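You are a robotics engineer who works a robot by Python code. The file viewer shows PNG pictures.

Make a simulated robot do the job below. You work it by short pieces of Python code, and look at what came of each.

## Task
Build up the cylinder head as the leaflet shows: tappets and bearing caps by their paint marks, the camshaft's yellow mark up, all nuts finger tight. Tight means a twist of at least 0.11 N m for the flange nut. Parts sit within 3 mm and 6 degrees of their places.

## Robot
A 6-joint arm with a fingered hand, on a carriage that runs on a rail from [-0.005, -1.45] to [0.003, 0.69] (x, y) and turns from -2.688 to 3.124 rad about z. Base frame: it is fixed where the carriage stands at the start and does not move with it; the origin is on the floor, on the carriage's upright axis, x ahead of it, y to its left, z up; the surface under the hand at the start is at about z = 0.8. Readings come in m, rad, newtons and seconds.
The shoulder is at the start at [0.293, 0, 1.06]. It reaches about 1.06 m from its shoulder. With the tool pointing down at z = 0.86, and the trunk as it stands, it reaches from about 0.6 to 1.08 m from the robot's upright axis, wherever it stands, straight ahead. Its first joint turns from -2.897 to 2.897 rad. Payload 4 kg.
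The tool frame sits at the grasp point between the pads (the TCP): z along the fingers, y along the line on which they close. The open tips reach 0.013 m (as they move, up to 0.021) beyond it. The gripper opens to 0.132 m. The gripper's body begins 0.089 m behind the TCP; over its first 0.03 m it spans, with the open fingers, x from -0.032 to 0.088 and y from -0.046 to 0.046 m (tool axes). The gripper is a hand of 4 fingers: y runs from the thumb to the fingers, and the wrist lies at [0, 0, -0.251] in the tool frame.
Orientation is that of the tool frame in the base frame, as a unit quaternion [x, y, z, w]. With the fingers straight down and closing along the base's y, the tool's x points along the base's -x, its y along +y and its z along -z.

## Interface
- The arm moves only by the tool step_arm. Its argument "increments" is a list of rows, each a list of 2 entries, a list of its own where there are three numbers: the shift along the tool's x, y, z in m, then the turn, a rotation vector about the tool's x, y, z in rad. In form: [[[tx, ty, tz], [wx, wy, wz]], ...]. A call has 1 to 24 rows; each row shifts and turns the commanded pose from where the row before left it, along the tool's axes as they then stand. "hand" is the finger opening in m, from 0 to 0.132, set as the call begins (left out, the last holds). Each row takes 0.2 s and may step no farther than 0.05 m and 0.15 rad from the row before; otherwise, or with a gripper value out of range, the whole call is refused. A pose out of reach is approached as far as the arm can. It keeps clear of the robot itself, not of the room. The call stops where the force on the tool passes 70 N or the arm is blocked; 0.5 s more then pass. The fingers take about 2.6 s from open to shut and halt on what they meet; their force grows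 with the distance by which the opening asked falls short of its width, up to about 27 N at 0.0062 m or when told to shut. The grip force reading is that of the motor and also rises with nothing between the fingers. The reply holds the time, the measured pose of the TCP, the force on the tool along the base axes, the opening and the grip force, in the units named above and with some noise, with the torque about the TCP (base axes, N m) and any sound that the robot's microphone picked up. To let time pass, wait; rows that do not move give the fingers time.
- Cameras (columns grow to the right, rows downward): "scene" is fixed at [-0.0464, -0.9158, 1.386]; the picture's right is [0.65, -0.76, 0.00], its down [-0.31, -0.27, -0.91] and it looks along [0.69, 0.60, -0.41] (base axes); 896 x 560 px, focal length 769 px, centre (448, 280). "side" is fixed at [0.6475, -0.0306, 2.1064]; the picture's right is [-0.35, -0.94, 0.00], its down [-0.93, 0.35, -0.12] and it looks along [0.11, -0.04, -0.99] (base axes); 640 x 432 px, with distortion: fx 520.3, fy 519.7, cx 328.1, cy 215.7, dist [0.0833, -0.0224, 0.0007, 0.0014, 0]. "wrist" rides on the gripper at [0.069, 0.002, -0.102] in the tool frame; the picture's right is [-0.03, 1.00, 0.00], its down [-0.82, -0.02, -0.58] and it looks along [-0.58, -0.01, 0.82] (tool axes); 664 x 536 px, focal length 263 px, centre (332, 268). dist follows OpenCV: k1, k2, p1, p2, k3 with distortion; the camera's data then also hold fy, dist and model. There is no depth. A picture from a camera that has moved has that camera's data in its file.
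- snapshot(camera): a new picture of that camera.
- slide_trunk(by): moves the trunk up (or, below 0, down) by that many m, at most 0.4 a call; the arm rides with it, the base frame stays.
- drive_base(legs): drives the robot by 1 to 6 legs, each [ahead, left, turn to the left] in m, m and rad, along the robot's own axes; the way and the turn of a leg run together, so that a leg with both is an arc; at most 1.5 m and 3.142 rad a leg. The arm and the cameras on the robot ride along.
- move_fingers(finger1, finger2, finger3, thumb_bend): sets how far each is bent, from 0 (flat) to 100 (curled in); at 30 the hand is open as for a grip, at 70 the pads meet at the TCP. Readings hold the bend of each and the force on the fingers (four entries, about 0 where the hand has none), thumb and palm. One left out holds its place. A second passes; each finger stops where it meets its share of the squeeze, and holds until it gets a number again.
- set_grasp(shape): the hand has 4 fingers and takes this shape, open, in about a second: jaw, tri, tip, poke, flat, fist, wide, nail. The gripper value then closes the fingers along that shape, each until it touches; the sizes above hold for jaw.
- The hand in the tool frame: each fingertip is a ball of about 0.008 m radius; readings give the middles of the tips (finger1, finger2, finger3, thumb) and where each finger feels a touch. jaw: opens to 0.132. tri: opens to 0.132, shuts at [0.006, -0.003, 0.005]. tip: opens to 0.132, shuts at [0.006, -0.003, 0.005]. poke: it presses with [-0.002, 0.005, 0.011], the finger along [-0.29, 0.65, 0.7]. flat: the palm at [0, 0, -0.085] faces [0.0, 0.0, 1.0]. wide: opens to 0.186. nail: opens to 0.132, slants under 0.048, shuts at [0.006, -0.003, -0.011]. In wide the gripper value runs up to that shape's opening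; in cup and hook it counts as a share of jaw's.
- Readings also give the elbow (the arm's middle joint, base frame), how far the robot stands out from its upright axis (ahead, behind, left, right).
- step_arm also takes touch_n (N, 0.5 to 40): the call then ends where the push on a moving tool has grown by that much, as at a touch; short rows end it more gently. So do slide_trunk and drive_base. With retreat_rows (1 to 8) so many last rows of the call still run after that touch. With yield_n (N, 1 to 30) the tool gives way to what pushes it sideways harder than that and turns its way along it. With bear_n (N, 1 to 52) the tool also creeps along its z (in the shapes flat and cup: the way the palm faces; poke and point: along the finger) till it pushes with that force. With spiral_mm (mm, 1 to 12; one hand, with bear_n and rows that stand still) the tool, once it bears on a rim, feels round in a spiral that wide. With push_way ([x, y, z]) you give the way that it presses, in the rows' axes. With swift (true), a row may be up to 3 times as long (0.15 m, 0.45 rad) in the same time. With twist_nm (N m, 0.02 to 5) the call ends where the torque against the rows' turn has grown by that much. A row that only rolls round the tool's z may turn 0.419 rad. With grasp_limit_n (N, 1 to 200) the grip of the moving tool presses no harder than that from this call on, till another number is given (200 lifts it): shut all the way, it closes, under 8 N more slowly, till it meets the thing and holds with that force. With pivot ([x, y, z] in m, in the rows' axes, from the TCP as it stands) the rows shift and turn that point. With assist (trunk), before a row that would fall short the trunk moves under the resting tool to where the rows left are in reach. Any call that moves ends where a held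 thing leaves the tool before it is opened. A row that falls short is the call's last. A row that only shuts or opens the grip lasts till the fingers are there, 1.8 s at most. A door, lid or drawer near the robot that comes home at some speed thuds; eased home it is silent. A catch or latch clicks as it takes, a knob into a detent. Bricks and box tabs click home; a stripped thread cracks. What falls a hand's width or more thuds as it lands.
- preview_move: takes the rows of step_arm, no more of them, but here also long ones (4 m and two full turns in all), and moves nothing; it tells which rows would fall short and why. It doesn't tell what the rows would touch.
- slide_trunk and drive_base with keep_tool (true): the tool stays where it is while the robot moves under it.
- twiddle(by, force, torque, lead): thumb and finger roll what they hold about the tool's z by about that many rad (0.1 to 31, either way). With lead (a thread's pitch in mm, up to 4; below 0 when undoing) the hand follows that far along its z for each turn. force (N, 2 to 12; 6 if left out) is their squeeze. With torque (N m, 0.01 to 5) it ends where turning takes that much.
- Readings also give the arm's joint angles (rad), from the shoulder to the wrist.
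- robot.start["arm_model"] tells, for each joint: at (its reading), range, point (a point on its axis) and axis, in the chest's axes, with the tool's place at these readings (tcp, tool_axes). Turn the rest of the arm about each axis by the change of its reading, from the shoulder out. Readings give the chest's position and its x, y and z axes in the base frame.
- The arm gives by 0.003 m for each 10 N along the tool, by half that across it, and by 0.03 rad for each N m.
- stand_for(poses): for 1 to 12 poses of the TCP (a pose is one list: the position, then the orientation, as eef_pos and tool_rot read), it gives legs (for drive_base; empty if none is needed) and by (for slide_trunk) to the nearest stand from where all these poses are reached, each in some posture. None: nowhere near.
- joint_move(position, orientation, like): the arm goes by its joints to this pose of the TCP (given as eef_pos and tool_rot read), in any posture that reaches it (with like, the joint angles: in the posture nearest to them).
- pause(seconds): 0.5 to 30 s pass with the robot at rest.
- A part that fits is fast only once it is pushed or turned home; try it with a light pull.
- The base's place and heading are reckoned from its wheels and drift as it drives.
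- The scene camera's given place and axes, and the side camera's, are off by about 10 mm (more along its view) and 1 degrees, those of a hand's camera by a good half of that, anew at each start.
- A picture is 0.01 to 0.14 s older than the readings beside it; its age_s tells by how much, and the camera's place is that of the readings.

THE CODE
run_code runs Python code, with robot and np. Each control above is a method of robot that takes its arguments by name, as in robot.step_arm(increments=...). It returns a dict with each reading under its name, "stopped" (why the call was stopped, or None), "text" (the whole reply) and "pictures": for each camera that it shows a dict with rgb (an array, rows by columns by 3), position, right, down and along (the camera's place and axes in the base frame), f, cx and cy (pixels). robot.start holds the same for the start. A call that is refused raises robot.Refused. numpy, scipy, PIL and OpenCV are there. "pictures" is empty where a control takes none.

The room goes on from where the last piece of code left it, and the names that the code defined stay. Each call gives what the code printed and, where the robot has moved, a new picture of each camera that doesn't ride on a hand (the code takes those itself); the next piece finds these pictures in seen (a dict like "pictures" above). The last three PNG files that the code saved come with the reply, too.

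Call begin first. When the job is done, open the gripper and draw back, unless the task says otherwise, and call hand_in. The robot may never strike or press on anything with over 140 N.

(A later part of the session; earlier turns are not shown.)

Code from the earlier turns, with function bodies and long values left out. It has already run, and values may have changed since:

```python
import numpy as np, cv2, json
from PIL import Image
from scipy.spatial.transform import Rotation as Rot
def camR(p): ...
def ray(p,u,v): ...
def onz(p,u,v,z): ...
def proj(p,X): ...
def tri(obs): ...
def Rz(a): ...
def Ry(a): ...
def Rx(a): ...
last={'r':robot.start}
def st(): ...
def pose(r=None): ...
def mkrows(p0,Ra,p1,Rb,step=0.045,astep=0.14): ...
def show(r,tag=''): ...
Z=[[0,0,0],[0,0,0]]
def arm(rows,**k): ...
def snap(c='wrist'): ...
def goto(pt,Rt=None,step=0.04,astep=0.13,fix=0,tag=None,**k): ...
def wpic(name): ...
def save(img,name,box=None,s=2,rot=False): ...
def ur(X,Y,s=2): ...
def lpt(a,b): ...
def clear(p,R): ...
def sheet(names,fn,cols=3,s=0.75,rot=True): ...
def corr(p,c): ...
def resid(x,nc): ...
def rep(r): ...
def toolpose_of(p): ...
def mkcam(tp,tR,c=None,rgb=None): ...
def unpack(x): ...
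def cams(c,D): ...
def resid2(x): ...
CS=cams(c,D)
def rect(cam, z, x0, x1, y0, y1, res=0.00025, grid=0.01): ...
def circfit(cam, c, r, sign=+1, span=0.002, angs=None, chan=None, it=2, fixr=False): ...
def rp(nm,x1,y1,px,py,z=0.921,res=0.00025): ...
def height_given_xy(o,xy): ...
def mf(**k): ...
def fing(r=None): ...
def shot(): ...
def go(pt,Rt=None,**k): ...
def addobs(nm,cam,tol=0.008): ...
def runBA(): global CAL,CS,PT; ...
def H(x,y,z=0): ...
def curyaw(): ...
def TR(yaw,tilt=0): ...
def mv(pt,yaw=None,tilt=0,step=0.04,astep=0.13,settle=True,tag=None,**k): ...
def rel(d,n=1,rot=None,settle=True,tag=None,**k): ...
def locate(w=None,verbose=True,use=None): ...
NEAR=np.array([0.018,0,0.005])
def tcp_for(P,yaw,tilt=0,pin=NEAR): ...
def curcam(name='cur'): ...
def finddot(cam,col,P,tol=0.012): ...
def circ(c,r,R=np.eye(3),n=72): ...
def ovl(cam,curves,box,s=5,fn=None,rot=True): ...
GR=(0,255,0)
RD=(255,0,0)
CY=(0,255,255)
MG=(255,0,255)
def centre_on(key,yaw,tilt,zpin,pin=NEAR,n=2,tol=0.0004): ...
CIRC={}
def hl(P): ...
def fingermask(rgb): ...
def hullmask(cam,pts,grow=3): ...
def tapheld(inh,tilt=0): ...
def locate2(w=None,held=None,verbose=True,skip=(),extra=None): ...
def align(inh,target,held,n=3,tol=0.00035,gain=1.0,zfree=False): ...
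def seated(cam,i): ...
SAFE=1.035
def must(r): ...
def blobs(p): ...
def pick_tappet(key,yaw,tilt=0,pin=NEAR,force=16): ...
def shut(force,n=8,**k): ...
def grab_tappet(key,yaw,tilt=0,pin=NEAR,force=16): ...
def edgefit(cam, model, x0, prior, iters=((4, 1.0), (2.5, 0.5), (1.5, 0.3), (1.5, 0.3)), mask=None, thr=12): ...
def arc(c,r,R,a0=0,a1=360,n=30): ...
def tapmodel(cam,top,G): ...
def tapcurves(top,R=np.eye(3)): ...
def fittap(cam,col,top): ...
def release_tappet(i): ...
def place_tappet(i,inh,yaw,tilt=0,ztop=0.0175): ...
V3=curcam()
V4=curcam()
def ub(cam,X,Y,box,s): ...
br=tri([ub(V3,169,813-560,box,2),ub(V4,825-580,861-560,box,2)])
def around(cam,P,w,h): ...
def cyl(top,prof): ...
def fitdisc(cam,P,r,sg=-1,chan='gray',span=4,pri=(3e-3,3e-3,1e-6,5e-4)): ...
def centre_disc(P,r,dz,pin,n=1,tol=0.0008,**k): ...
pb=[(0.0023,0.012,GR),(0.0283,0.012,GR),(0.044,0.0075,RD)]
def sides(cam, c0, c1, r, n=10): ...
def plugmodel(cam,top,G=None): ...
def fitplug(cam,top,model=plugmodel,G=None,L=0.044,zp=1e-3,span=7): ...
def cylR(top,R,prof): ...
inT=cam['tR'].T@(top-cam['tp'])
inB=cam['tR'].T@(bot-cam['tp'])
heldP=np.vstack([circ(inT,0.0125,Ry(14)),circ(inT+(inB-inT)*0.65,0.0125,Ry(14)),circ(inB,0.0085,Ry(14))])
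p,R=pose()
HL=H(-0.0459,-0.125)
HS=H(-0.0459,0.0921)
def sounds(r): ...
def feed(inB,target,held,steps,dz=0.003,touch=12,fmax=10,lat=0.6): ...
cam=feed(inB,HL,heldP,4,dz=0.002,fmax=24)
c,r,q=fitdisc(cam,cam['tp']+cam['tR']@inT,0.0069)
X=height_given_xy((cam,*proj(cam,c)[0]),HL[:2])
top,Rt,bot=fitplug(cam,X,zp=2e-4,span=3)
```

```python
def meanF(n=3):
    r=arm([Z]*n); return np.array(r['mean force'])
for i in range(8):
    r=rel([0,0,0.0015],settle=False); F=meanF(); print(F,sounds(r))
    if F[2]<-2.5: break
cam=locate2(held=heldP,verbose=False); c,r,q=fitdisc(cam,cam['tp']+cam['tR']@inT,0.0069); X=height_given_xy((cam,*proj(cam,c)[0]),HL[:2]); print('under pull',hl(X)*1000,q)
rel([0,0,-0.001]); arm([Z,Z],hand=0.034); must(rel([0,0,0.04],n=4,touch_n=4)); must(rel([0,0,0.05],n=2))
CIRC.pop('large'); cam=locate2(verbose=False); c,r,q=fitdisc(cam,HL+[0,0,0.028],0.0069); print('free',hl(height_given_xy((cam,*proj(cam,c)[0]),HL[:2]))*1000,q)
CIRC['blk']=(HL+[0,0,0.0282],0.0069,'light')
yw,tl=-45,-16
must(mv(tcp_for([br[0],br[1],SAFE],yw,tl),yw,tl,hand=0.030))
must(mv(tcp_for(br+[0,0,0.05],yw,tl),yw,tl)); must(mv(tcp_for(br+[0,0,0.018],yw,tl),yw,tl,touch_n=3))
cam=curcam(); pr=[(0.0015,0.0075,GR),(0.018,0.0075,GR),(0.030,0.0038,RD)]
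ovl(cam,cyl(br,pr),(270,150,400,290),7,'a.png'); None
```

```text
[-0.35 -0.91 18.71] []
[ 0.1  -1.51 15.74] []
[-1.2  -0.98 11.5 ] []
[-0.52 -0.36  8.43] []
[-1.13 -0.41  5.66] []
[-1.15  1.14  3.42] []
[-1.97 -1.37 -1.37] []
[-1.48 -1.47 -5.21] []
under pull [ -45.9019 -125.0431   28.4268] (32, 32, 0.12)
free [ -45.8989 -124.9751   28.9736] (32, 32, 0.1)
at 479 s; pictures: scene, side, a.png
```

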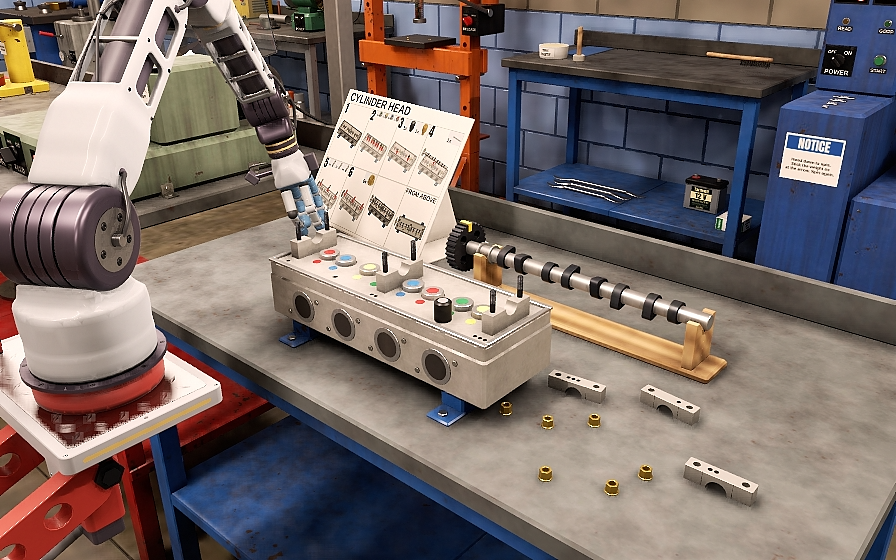

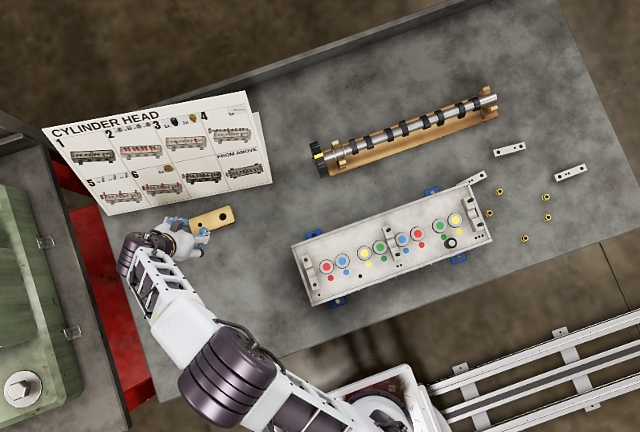

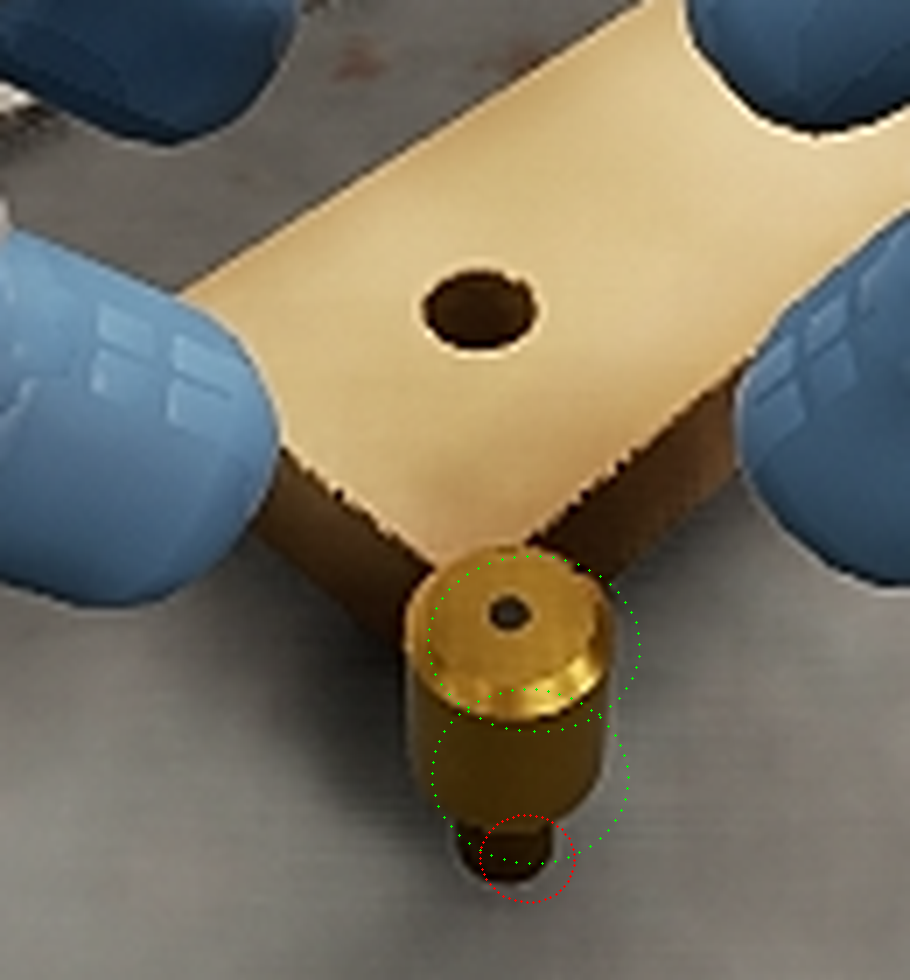

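```python
def brassmodel(cam,top,G=None):
    g=cam['rgb'].astype(float); gray=g.mean(2); blue=g[...,2]; v=cam['position']-top; az=np.degrees(np.arctan2(v[1],v[0]))
    def model(x):
        R=Rot.from_rotvec([x[3],x[4],0]).as_matrix(); up=R[:,2]; c=top+x[:3]; G_=G if G is not None else x[5:]
        M=[(*arc(c,G_[0],R,n=16),g[...,0],1)]
        M+=[(*s,blue,1) for s in sides(cam,c-up*0.003,c-up*0.014,G_[1],10)]
        M.append((*arc(c-up*G_[2],G_[1],R,az-75,az+75,20),gray,0))
        M.append((*arc(c-up*G_[3],G_[4],R,az-80,az+80,16),gray,1))
        return M
    return model
def darkdot(cam,P,rad=6):
    u,v=proj(cam,P)[0].astype(int); a=cam['rgb'][v-rad:v+rad+1,u-rad:u+rad+1].astype(float); s=cv2.GaussianBlur(a[...,0]-a[...,2],(0,0),1.2)
    m=np.hypot(*np.mgrid[-rad:rad+1,-rad:rad+1])<rad-0.5; s2=np.where(m,s,1e9); j,i=np.unravel_index(s2.argmin(),s.shape)
    w=np.clip((s.min()+np.median(s))/2-s,0,None)*(np.hypot(*(np.mgrid[:2*rad+1,:2*rad+1]-np.array([j,i])[:,None,None]))<4)
    jj,ii=np.mgrid[:2*rad+1,:2*rad+1]; return (cam,u-rad+(w*ii).sum()/w.sum()+0.5,v-rad+(w*jj).sum()/w.sum()+0.5)
o=[darkdot(cam,br+[0.001,0.001,0]),darkdot(V3,br,4),darkdot(V4,br,4),darkdot(CS['l1'],br,3)]
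print(tri(o),[onz(*q,0.829) for q in o])
c=onz(*o[0],0.8285)
x,q=edgefit(cam,brassmodel(cam,c),[0,0,0,0,0,0.0015,0.0072,0.016,0.0285,0.0036],[1e-3,1e-3,1e-5,1e-5,1e-5,5e-4,5e-4,2e-3,2e-3,1e-3],iters=((2,0.5),(1.5,0.3),(1.5,0.3))); print(x*1000,q); GR_=x[5:].copy()
c=c+x[:3]; pr=[(0,GR_[0],CY),(0.0012,GR_[1],GR),(GR_[2],GR_[1],GR),(GR_[3],GR_[4],RD)]
ovl(cam,cyl(c,pr),(305,160,355,225),12,'a.png'); None
```

```text
[0.8482 0.269  0.8304] [array([0.85  , 0.2684, 0.829 ]), array([0.8484, 0.2687, 0.829 ]), array([0.8479, 0.2678, 0.829 ]), array([0.8488, 0.2695, 0.829 ])]
[-0.1466 -0.1611  0.      0.     -0.      1.478   7.2072 16.6272 29.4174  3.9398] (53, 64, 0.22)
at 479 s; pictures: a.png
```

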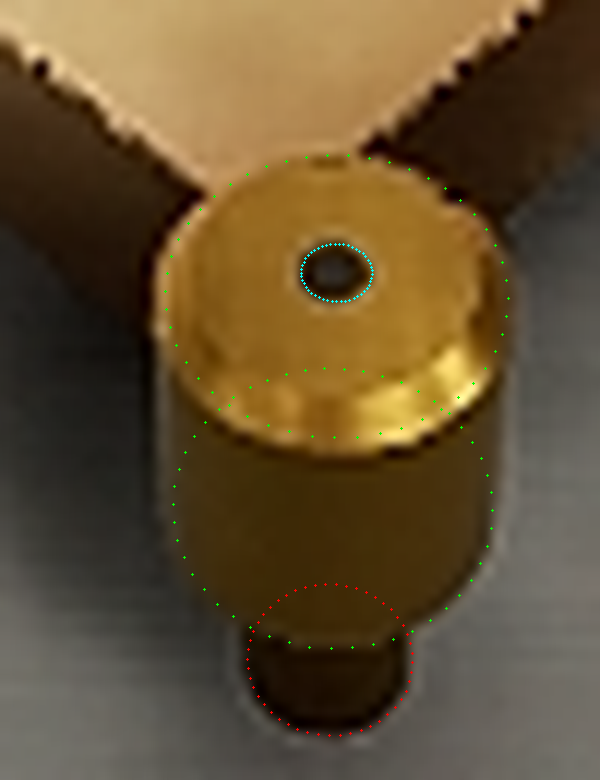

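```python
c=onz(*o[0],0.8298)
x,q=edgefit(cam,brassmodel(cam,c),[0,0,0,0,0,0.0015,0.0074,0.0162,0.030,0.0039],[1e-3,1e-3,1e-5,1e-5,1e-5,5e-4,5e-4,2e-3,3e-4,1e-3],iters=((2,0.5),(1.5,0.3),(1.5,0.3))); print(x*1000,q); GBR=x[5:].copy(); br=c+x[:3]
pr=[(0,GBR[0],CY),(0.0015,GBR[1],GR),(GBR[2],GBR[1],GR),(GBR[3],GBR[4],RD)]
def centre_brass(dz,pin,n=1,tol=0.0006):
    for i in range(n+1):
        cam=curcam(); c=onz(*darkdot(cam,br,8),br[2]); pp=cam['tp']+cam['tR']@pin; e=c+[0,0,dz]-pp; print(' err mm',np.round(e*1000,2))
        if np.linalg.norm(c-br)>0.004: raise RuntimeError('lost')
        if np.linalg.norm(e)<tol or i==n: break
        rel(e*0.8)
    return cam,c
PN=NEAR+[0,0.0005,0]
centre_brass(0.016,PN); must(rel([0,0,-0.012],n=3,touch_n=3)); centre_brass(0.003,PN)
must(rel([0,0,-0.0075],n=3,touch_n=3)); cam0,c=centre_brass(-0.005,PN,n=3)
top0,Rt0,bot0=fitplug(cam0,c,brassmodel,GBR,0.030,zp=1e-4,span=2)
arm([Z],hand=0.019); shut(14); fing()
cam=curcam(); c=onz(*darkdot(cam,c,8),br[2]); top,Rt,bot=fitplug(cam,c,brassmodel,GBR,0.030,zp=1e-4,span=3)
Image.fromarray(np.hstack([ovl(cam0,cylR(top0,Rt0,pr),(290,180,370,265),8),ovl(cam,cylR(top,Rt,pr),(290,180,370,265),8)])).save('a.png')
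```

```text
[-0.1141 -0.2743 -0.     -0.     -0.      1.4738  7.1218 16.5633 29.8819  3.6161] (51, 64, 0.23)
 err mm [-1.01  0.04 -2.24]
 err mm [-1.02  0.03 -0.98]
 err mm [-1.13 -1.35 -1.58]
 err mm [ 0.18 -0.22 -0.88]
 err mm [-0.19 -0.11 -0.17]
 plug tilt [-0.38 -0.42] (44, 51, 0.19) top [0.8486 0.2688 0.8298] bottom [0.8488 0.2686 0.7998]
 w 0.0052 g 14.8 tip bend [67.0, 71.0, 72.0, 67.0] tips [[17.8, 12.3, 6.0], [-17.9, 6.0, 3.6], [-18.5, -4.9, 3.6], [17.8, -11.7, 5.0]] ff [14.0, 0.1, 0.0, 0.1, 14.0, 0.0]
 plug tilt [-0.66  0.33] (43, 58, 0.24) top [0.8484 0.2686 0.8298] bottom [0.8482 0.2683 0.7998]
at 485 s; pictures: scene, side, a.png
```

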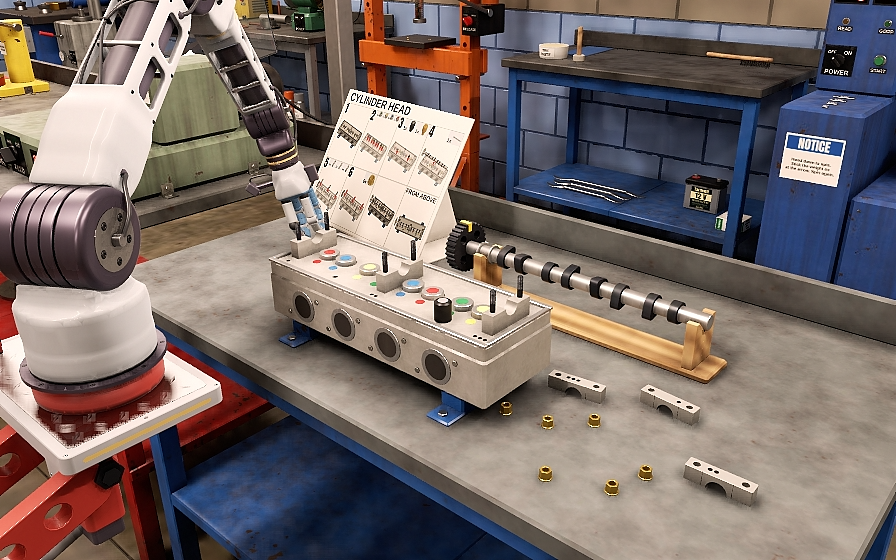

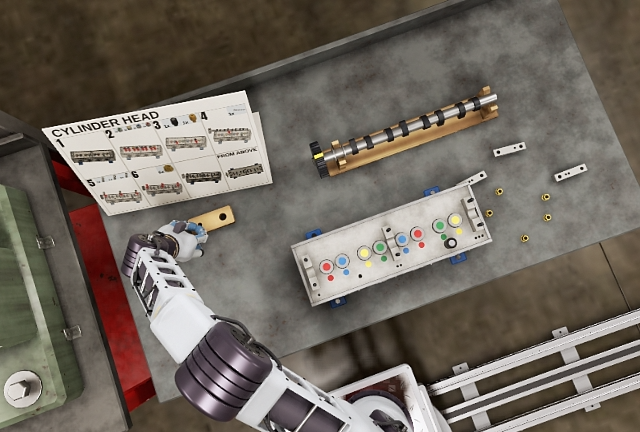

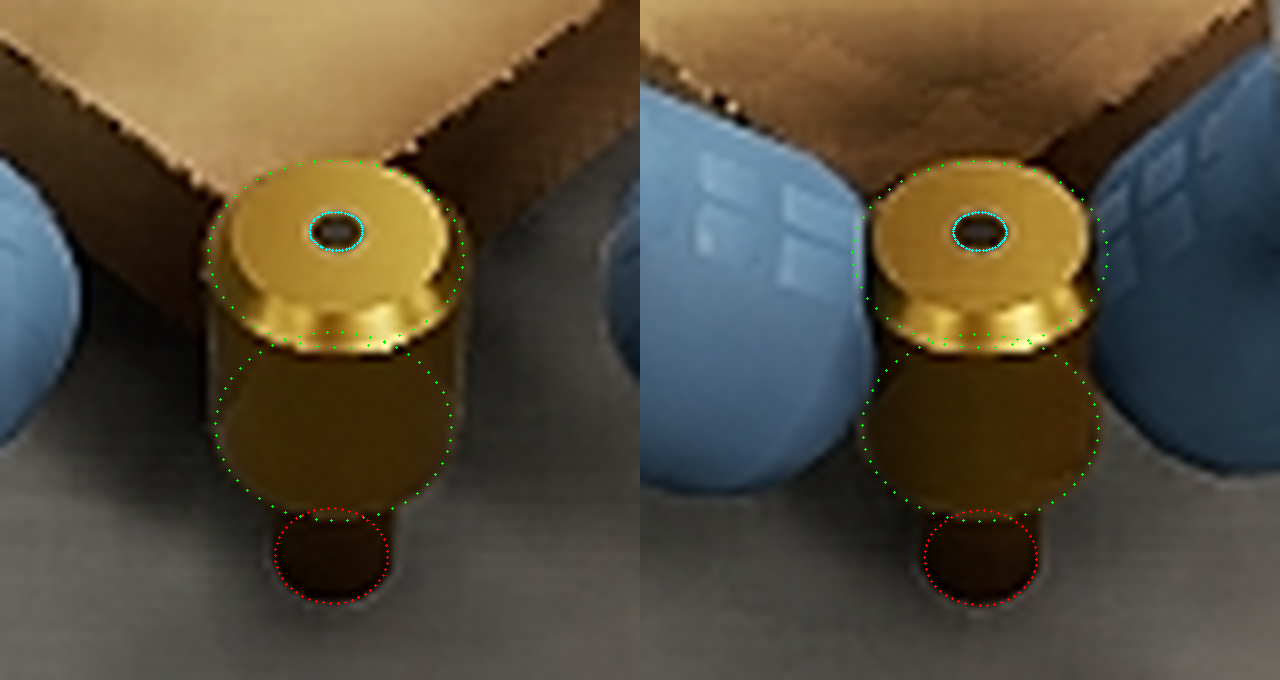

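```python
inT=cam['tR'].T@(top-cam['tp']); inB=cam['tR'].T@(bot-cam['tp']); print(inT*1000,inB*1000)
heldP=np.vstack([circ(inT,0.008,Ry(16)),circ(inT+(inB-inT)*0.55,0.008,Ry(16)),circ(inB,0.0045,Ry(16))])
p,R=pose(); print(robot.preview_move(increments=mkrows(p,R,tcp_for(HS+[0,0,-0.014],0,-16,inB),TR(0,-16),step=0.2,astep=0.5))['text'])
must(rel([-0.003,0.003,0.02],n=3)); p,R=pose(); must(rel([0,0,1.04-p[2]],n=6,settle=False))
must(mv(tcp_for(HS+[0,0,0.085],0,-16,inB),0,-16))
align(inB,HS+[0,0,0.085],heldP,n=1,tol=0.001)
must(rel([0,0,-0.04],n=2)); must(rel([0,0,-0.033],n=4,touch_n=4))
cam=align(inB,HS+[0,0,0.008],heldP,n=1); cam=align(inB,HS+[0,0,0.003],heldP,n=3,tol=0.0004)
top,Rt,bot=fitplug(cam,cam['tp']+cam['tR']@inT,brassmodel,GBR,0.030,zp=2e-4,span=2); print((bot-HS)*1000,last['r']['joint angles'])
ovl(cam,cylR(top,Rt,pr)+[(circ(c,r),CY) for c,r,k in CIRC.values()],(250,150,410,310),6,'a.png'); None
```

```text
[16.6309  0.0756  0.4873] [24.7765 -0.2845 29.358 ]
every row is in reach
fingertips at the last pose, as now bent (base frame): [[0.624, -0.078, 0.931], [0.658, -0.084, 0.943], [0.658, -0.095, 0.943], [0.624, -0.102, 0.932]]
 align err mm [-0.23 -2.84  3.05] n 257 tilt [  0.12 -16.33  -0.12]
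 align err mm [-0.2   1.07 -0.78] n 258 tilt [  0.04 -16.3   -0.07]
 align err mm [ 1.19  2.61 -6.08] n 131 tilt [  0.08 -16.34  -0.01]
 align err mm [-0.13  0.18 -0.35] n 118 tilt [  0.02 -16.28   0.  ]
 align err mm [-0.13  0.17 -5.36] n 117 tilt [  0.02 -16.27   0.  ]
 align err mm [-0.05  0.17  0.35] n 111 tilt [  0.03 -16.31   0.01]
 plug tilt [ 0.86 12.27] (29, 50, 0.26) top [ 0.6263 -0.0907  0.952 ] bottom [ 0.6199 -0.0902  0.9226]
[-4.081   0.0219  3.3227] [0.316, 0.005, 0.0, 2.525, 0.257, 0.351, -2.117]
at 496 s; pictures: scene, side, a.png
```

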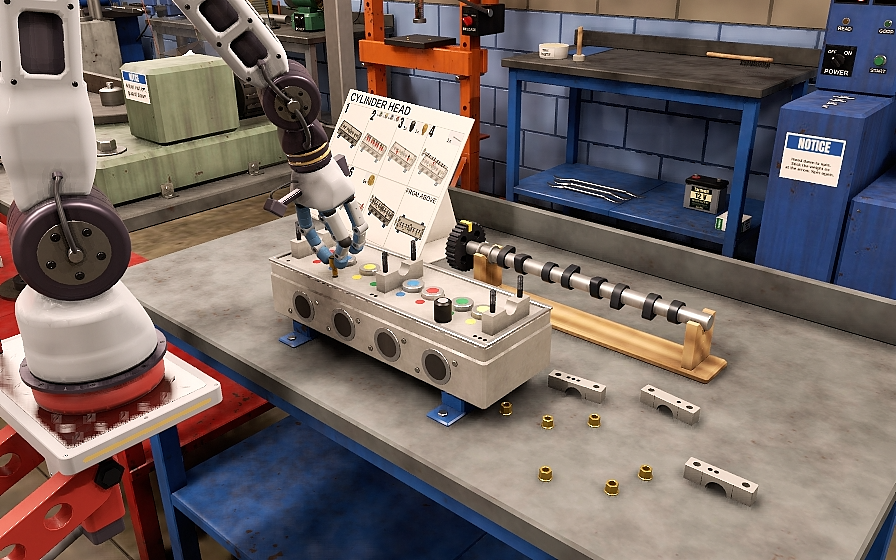

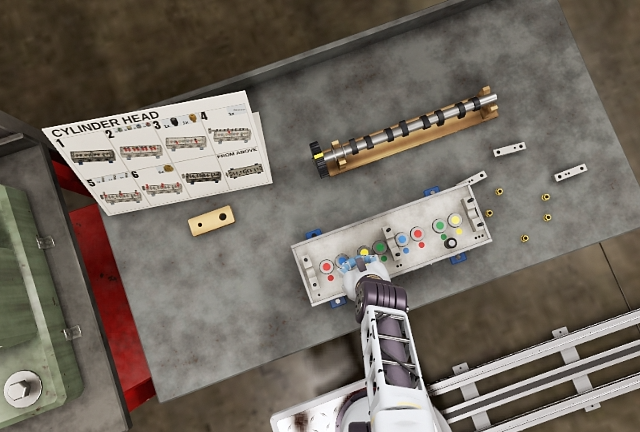

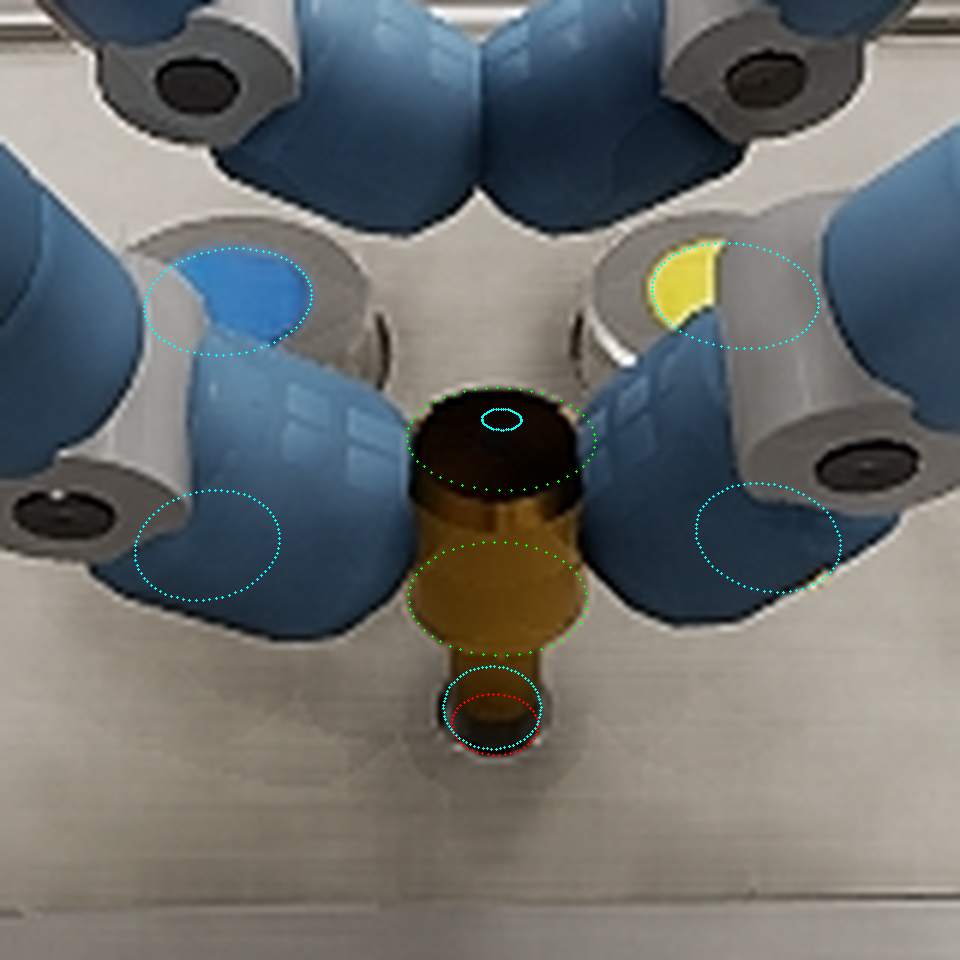

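```python
def heldpose(cam,inT,inB):
    top=cam['tp']+cam['tR']@inT; bot=cam['tp']+cam['tR']@inB; up=(top-bot)/np.linalg.norm(top-bot); ax=np.cross([0,0,1],up); return top,Rot.from_rotvec(ax).as_matrix(),bot
top,Rt,bot=heldpose(cam,inT,inB); print((bot-HS)*1000)
ovl(cam,cylR(top,Rt,pr)+[(circ(HS,0.0043),MG)],(295,175,360,255),10,'a.png'); None
```

```text
[ 0.0497 -0.1707  2.6484]
at 496 s; pictures: a.png
```

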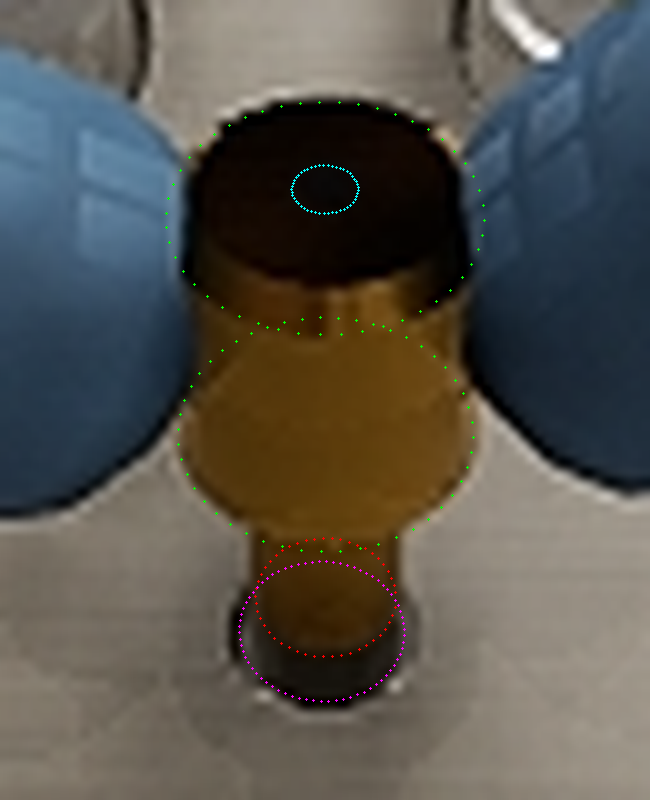

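```python
CIRC.pop('small',None)
cam=feed(inB,HS,heldP,6,dz=0.0025,touch=8,fmax=7)
top,Rt,bot=heldpose(cam,inT,inB); fing(); print(last['r'].get('touch'))
ovl(cam,cylR(top,Rt,pr)+[(circ(HS,0.0043),MG)],(295,175,360,255),8,'a.png'); None
```

```text
0 pos [-0.53  0.5   0.06] F [ 0.26 -0.01 -0.19]  []
1 pos [ 0.03 -0.3  -1.89] F [-0.15 -0.31 -0.19]  []
2 pos [-0.82 -0.05 -4.26] F [0.09 0.29 2.48]  []
3 pos [-0.98 -0.12 -6.95] F [0.11 0.31 2.08]  []
4 pos [-0.91 -0.31 -8.31] F [0.29 0.37 5.06]  []
5 pos [-0.66 -0.52 -9.9 ] F [0.01 1.45 8.01]  []
 w 0.005 g 13.5 tip bend [67.0, 71.0, 72.0, 67.0] tips [[17.6, 11.8, 6.5], [-17.9, 6.0, 3.6], [-18.5, -4.9, 3.6], [17.8, -11.7, 5.0]] ff [16.9, 0.1, 0.1, 0.0, 15.7, 0.0]
[[0.0181, 0.0085, 0.006], None, None, [0.0174, -0.0065, 0.0042]]
at 505 s; pictures: scene, side, a.png
```

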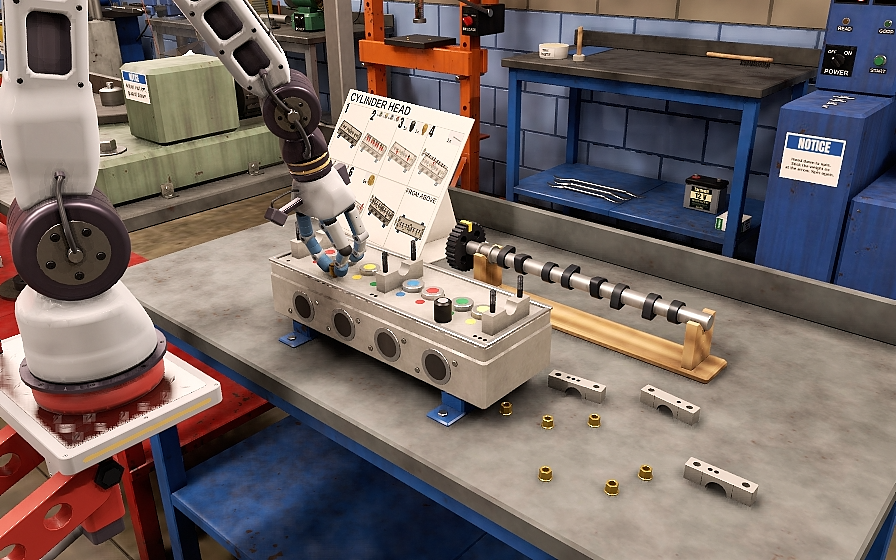

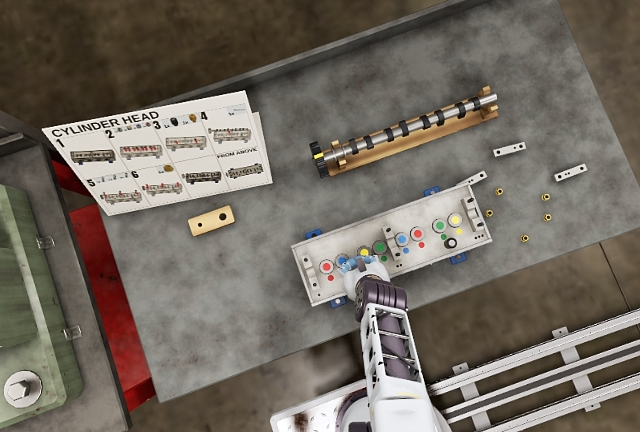

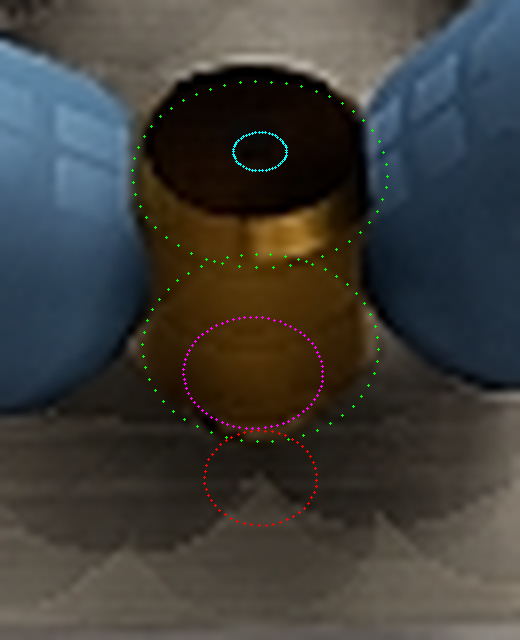

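```python
rel([0,0,0.002]); arm([Z,Z],hand=0.026); must(rel([0,0,0.03],n=3,touch_n=4))
def brasstop(cam,z0):
    g=cam['rgb'].astype(float); blue=g[...,2]; P=HS+[0,0,z0]; v=cam['position']-P; az=np.degrees(np.arctan2(v[1],v[0]))
    def model(x):
        c=P+[x[0],x[1],x[2]]; return [(*arc(c,0.0058,np.eye(3),az+130,az+230,14),blue,1)]+[(*s,blue,1) for s in sides(cam,c-[0,0,0.003],c-[0,0,0.013],0.0072,10)]
    x,q=edgefit(cam,model,np.zeros(3),[1e-5,3e-4,4e-3],iters=((6,2),(3,1),(1.5,.3))); print(' brass top',hl(P+x)*1000,q); return P+x
cam=locate2(verbose=False); t=brasstop(cam,0.021); i0=ovl(cam,cyl(t,pr[1:3]),around(cam,t-[0,0,0.008],30,30),8)
must(mv(tcp_for(HS+[0,0,0.06],0,-5),0,-5)); shut(200)
PB=np.array([0.018,0,0.014])
cam=align(PB,HS+[0,0,0.028],None,n=2,tol=0.0006)
r=rel([0,0,-0.012],n=8,touch_n=3,tag='touch')
cam=feed(PB,HS,None,8,dz=0.002,touch=20,fmax=24,lat=0); fing()
Image.fromarray(np.hstack([i0,ovl(cam,cyl(HS+[0,0,0.016],pr[1:3]),around(cam,t-[0,0,0.008],30,30),8)])).save('a.png')
```

```text
brass top [-45.9006  92.2114  20.512 ] (27, 34, 0.21)
 align err mm [ -1.48  -2.34 -22.66] n 154 tilt [ 0.26 -4.79 -0.15]
 align err mm [ 1.1  -0.24  0.13] n 117 tilt [ 0.3  -4.78 -0.15]
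 align err mm [-0.27  0.45  0.51] n 115 tilt [ 0.28 -4.85 -0.14]
touch t 515.3 p [ 0.6426 -0.0909  0.9574] rpy [ 0.22 -4.82  0.11] F [0.5, 0.7, 1.6] T [0.0, 0.01, -0.01] w 0.0001 g 27.5 stop stopped in row 6: the force on the tool changed by as much as was asked; the commanded pose now lies on the row's line, as far along as the tool got
0 pos [ 0.95 -0.47 21.56] F [-0.42  0.5   4.57]  []
1 pos [ 0.74 -0.27 21.24] F [-1.38  0.74  7.77]  []
2 pos [ 0.44 -0.11 20.41] F [-1.1   0.87 10.25]  []
3 pos [ 0.69 -0.52 16.99] F [-1.05  0.83  7.55]  ['heard: snap']
4 pos [ 0.65 -0.45 16.51] F [-0.75  1.42 13.41]  []
5 pos [ 0.72 -0.44 16.43] F [-0.49  0.99 16.04]  []
6 pos [ 0.81 -0.49 16.34] F [-1.07  1.34 21.31]  []
7 pos [ 0.85 -0.56 16.15] F [-1.23  1.94 26.9 ]  []
 w 0.0001 g 27.3 tip bend [71.0, 72.0, 71.0, 70.0] tips [[18.1, 4.8, 3.9], [-17.9, 3.3, 4.5], [-18.4, -5.4, 4.6], [17.6, -3.4, 4.2]] ff [0.0, 0.0, 0.0, 0.0, 0.1, 0.0]
at 526 s; pictures: scene, side, a.png
```

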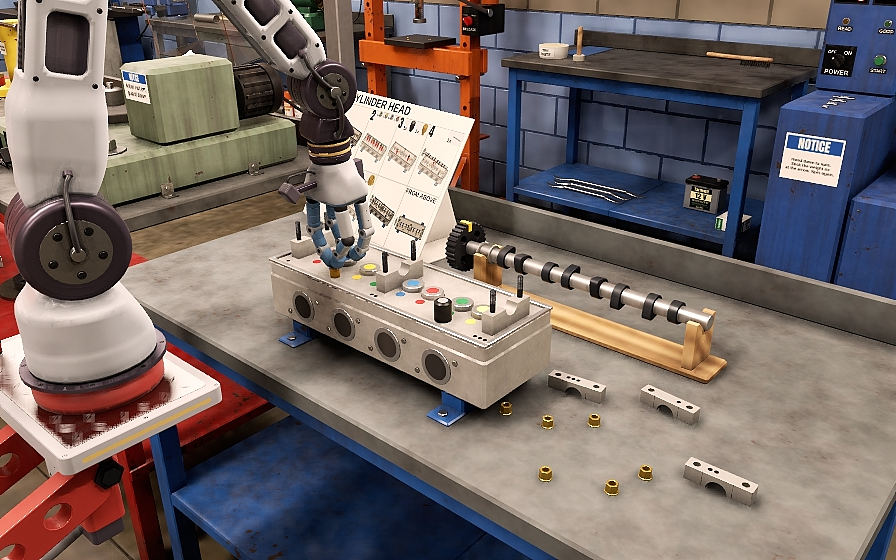

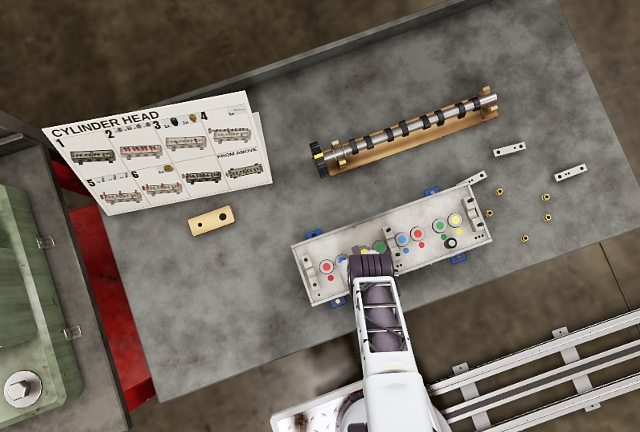

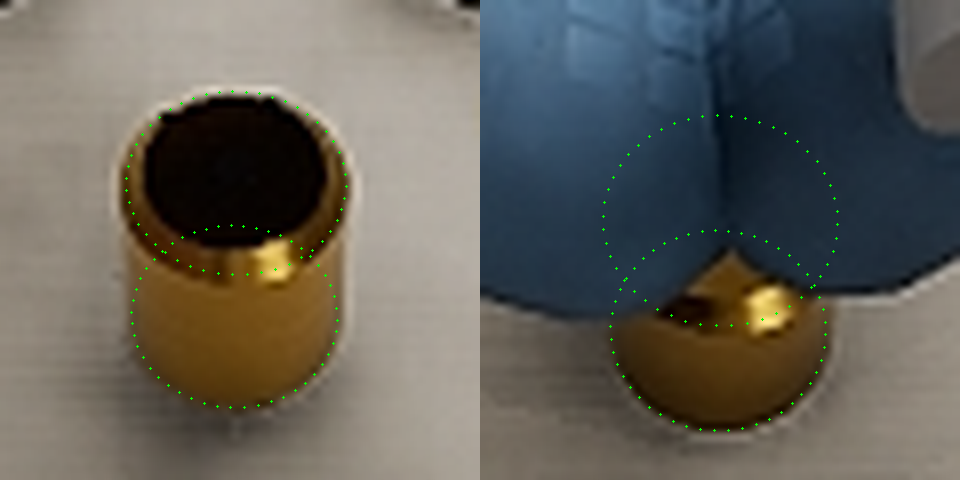

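```python
must(rel([0,0,0.03],n=4)); must(rel([0,0,0.06],n=2)); cam=locate2(verbose=False); brasstop(cam,0.016)
r=robot.set_grasp(shape='jaw'); last['r']=r
KV=[]
for p,yw in [([0.86,-0.12,1.02],0),([0.91,-0.22,0.985],0),([0.91,-0.34,0.985],0),([0.89,-0.47,0.985],0),([0.91,-0.42,0.985],-90),([0.92,-0.28,1.0],-180),([0.92,-0.16,1.0],-180),([0.92,-0.14,1.01],-90)]:
    r=must(mv(p,yw)); show(r); KV.append(curcam())
sheet([k['rgb'] for k in KV[:2]+KV[3:4]+KV[5:]],'a.png',s=0.8)
```

```text
brass top [-45.9003  92.1469  18.5307] (23, 34, 0.25)
 t 530.7 p [ 0.8604 -0.1203  1.018 ] rpy [-0.34  0.    0.  ] F [-0.5, -0.4, 0.6] T [-0.01, 0.0, 0.01] w 0.1316 g 0.1 stop None
 t 531.9 p [ 0.9071 -0.2223  0.9848] rpy [0.   0.23 0.  ] F [0.0, 0.0, -0.7] T [-0.02, -0.03, -0.01] w 0.1316 g 0.1 stop None
 t 533.3 p [ 0.9102 -0.3382  0.9852] rpy [ 0.34 -0.23 -0.  ] F [-0.1, -0.4, 0.6] T [0.03, -0.01, 0.04] w 0.1316 g 0.1 stop None
 t 534.5 p [ 0.8914 -0.468   0.987 ] rpy [0.11 0.   0.  ] F [0.9, -0.2, -0.2] T [0.02, 0.02, -0.02] w 0.1316 g 0.0 stop None
 t 537.4 p [ 0.9083 -0.4196  0.9831] rpy [  0.    -0.32 -90.16] F [-1.0, 0.3, -0.3] T [0.01, 0.0, 0.0] w 0.1316 g 0.0 stop None
 t 540.3 p [ 0.9197 -0.2821  0.9996] rpy [   0.23   -0.23 -179.77] F [0.3, -0.1, -0.5] T [0.0, 0.0, -0.04] w 0.1316 g 0.1 stop None
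 t 541.5 p [ 0.9189 -0.16    0.9976] rpy [ -0.     0.23 179.77] F [0.0, -0.3, 0.0] T [-0.02, 0.0, 0.01] w 0.1316 g 0.0 stop None
 t 544.4 p [ 0.9231 -0.1411  1.0125] rpy [  0.24   0.08 -89.68] F [0.1, 0.0, 0.1] T [-0.02, 0.03, 0.0] w 0.1316 g 0.2 stop None
at 544 s; pictures: scene, side, a.png
```

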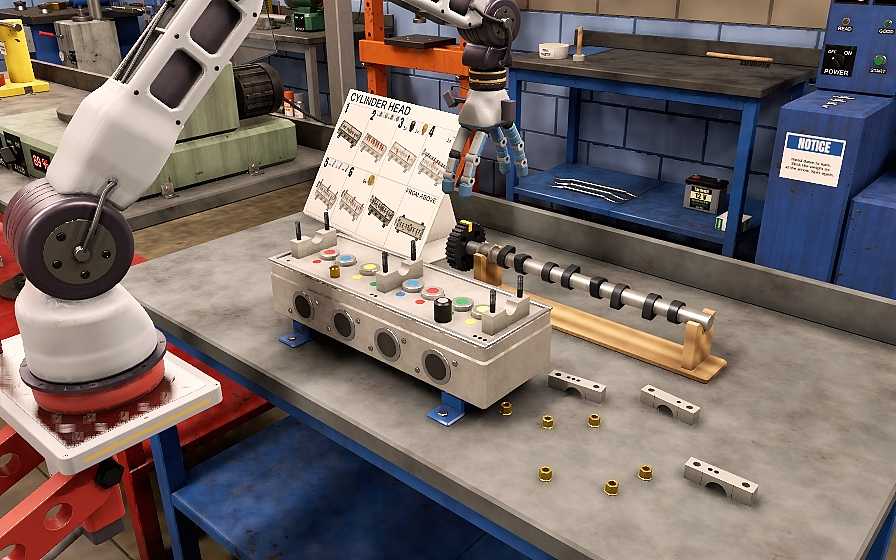

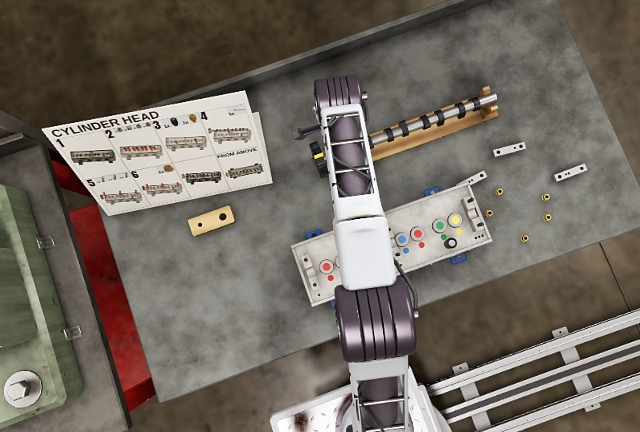

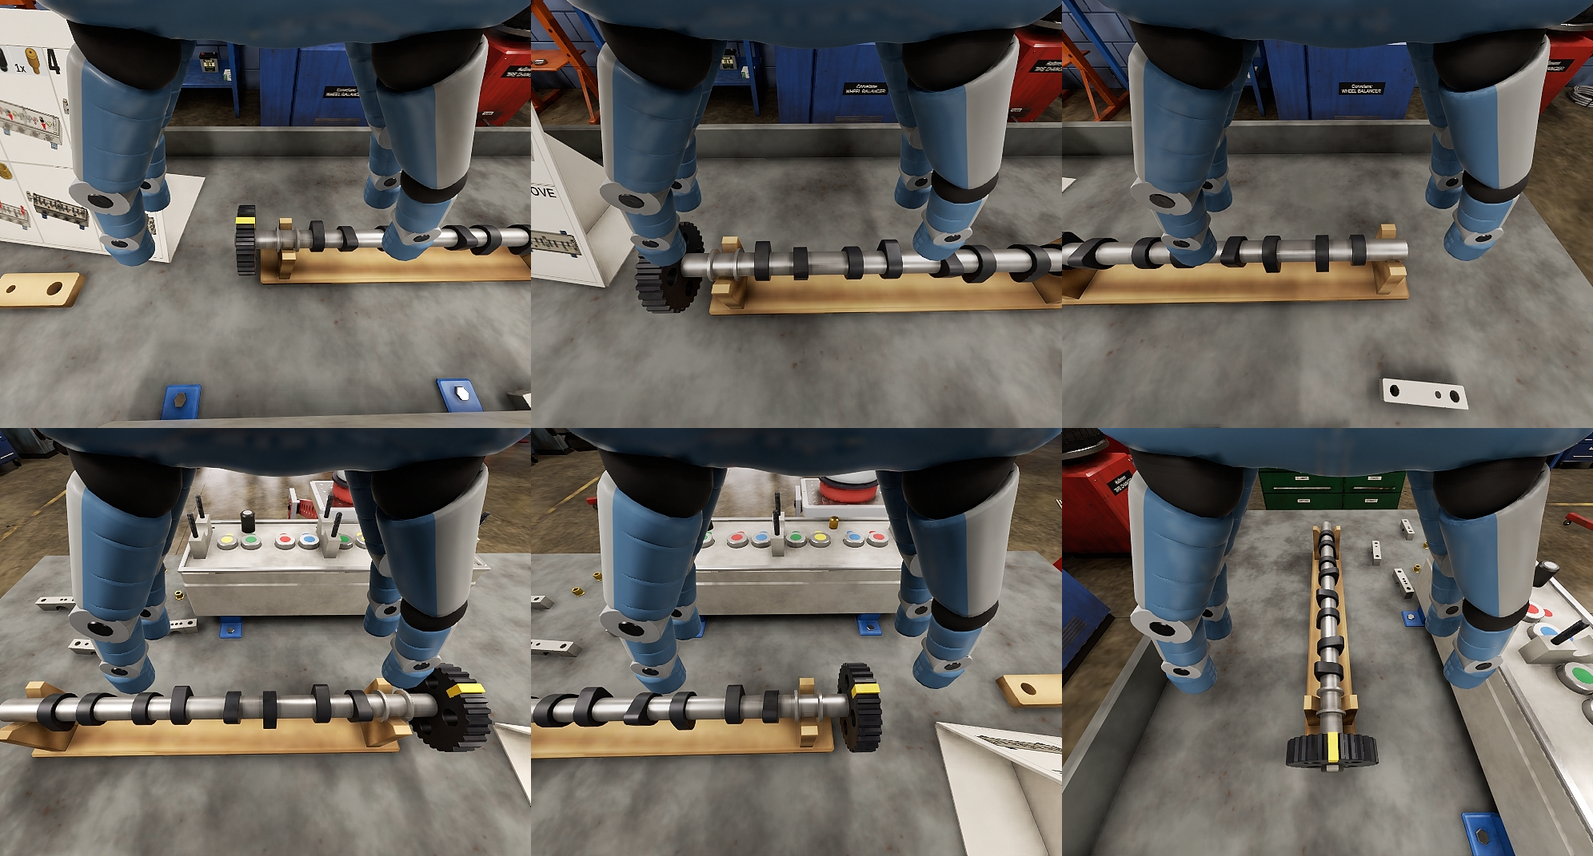

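```python
ims=[rect(KV[k],0.887,0.865,0.965,-0.39,-0.07,res=0.00022) for k in (0,1,6)]
Image.fromarray(np.vstack(ims)).save('a.png')
Image.fromarray(np.vstack([rect(KV[3],0.887,0.875,0.955,-0.60,-0.28,res=0.00022),rect(KV[7],0.887,0.865,0.965,-0.39,-0.07,res=0.00022)])).save('b.png')
```

```text
at 544 s; pictures: a.png, b.png
```

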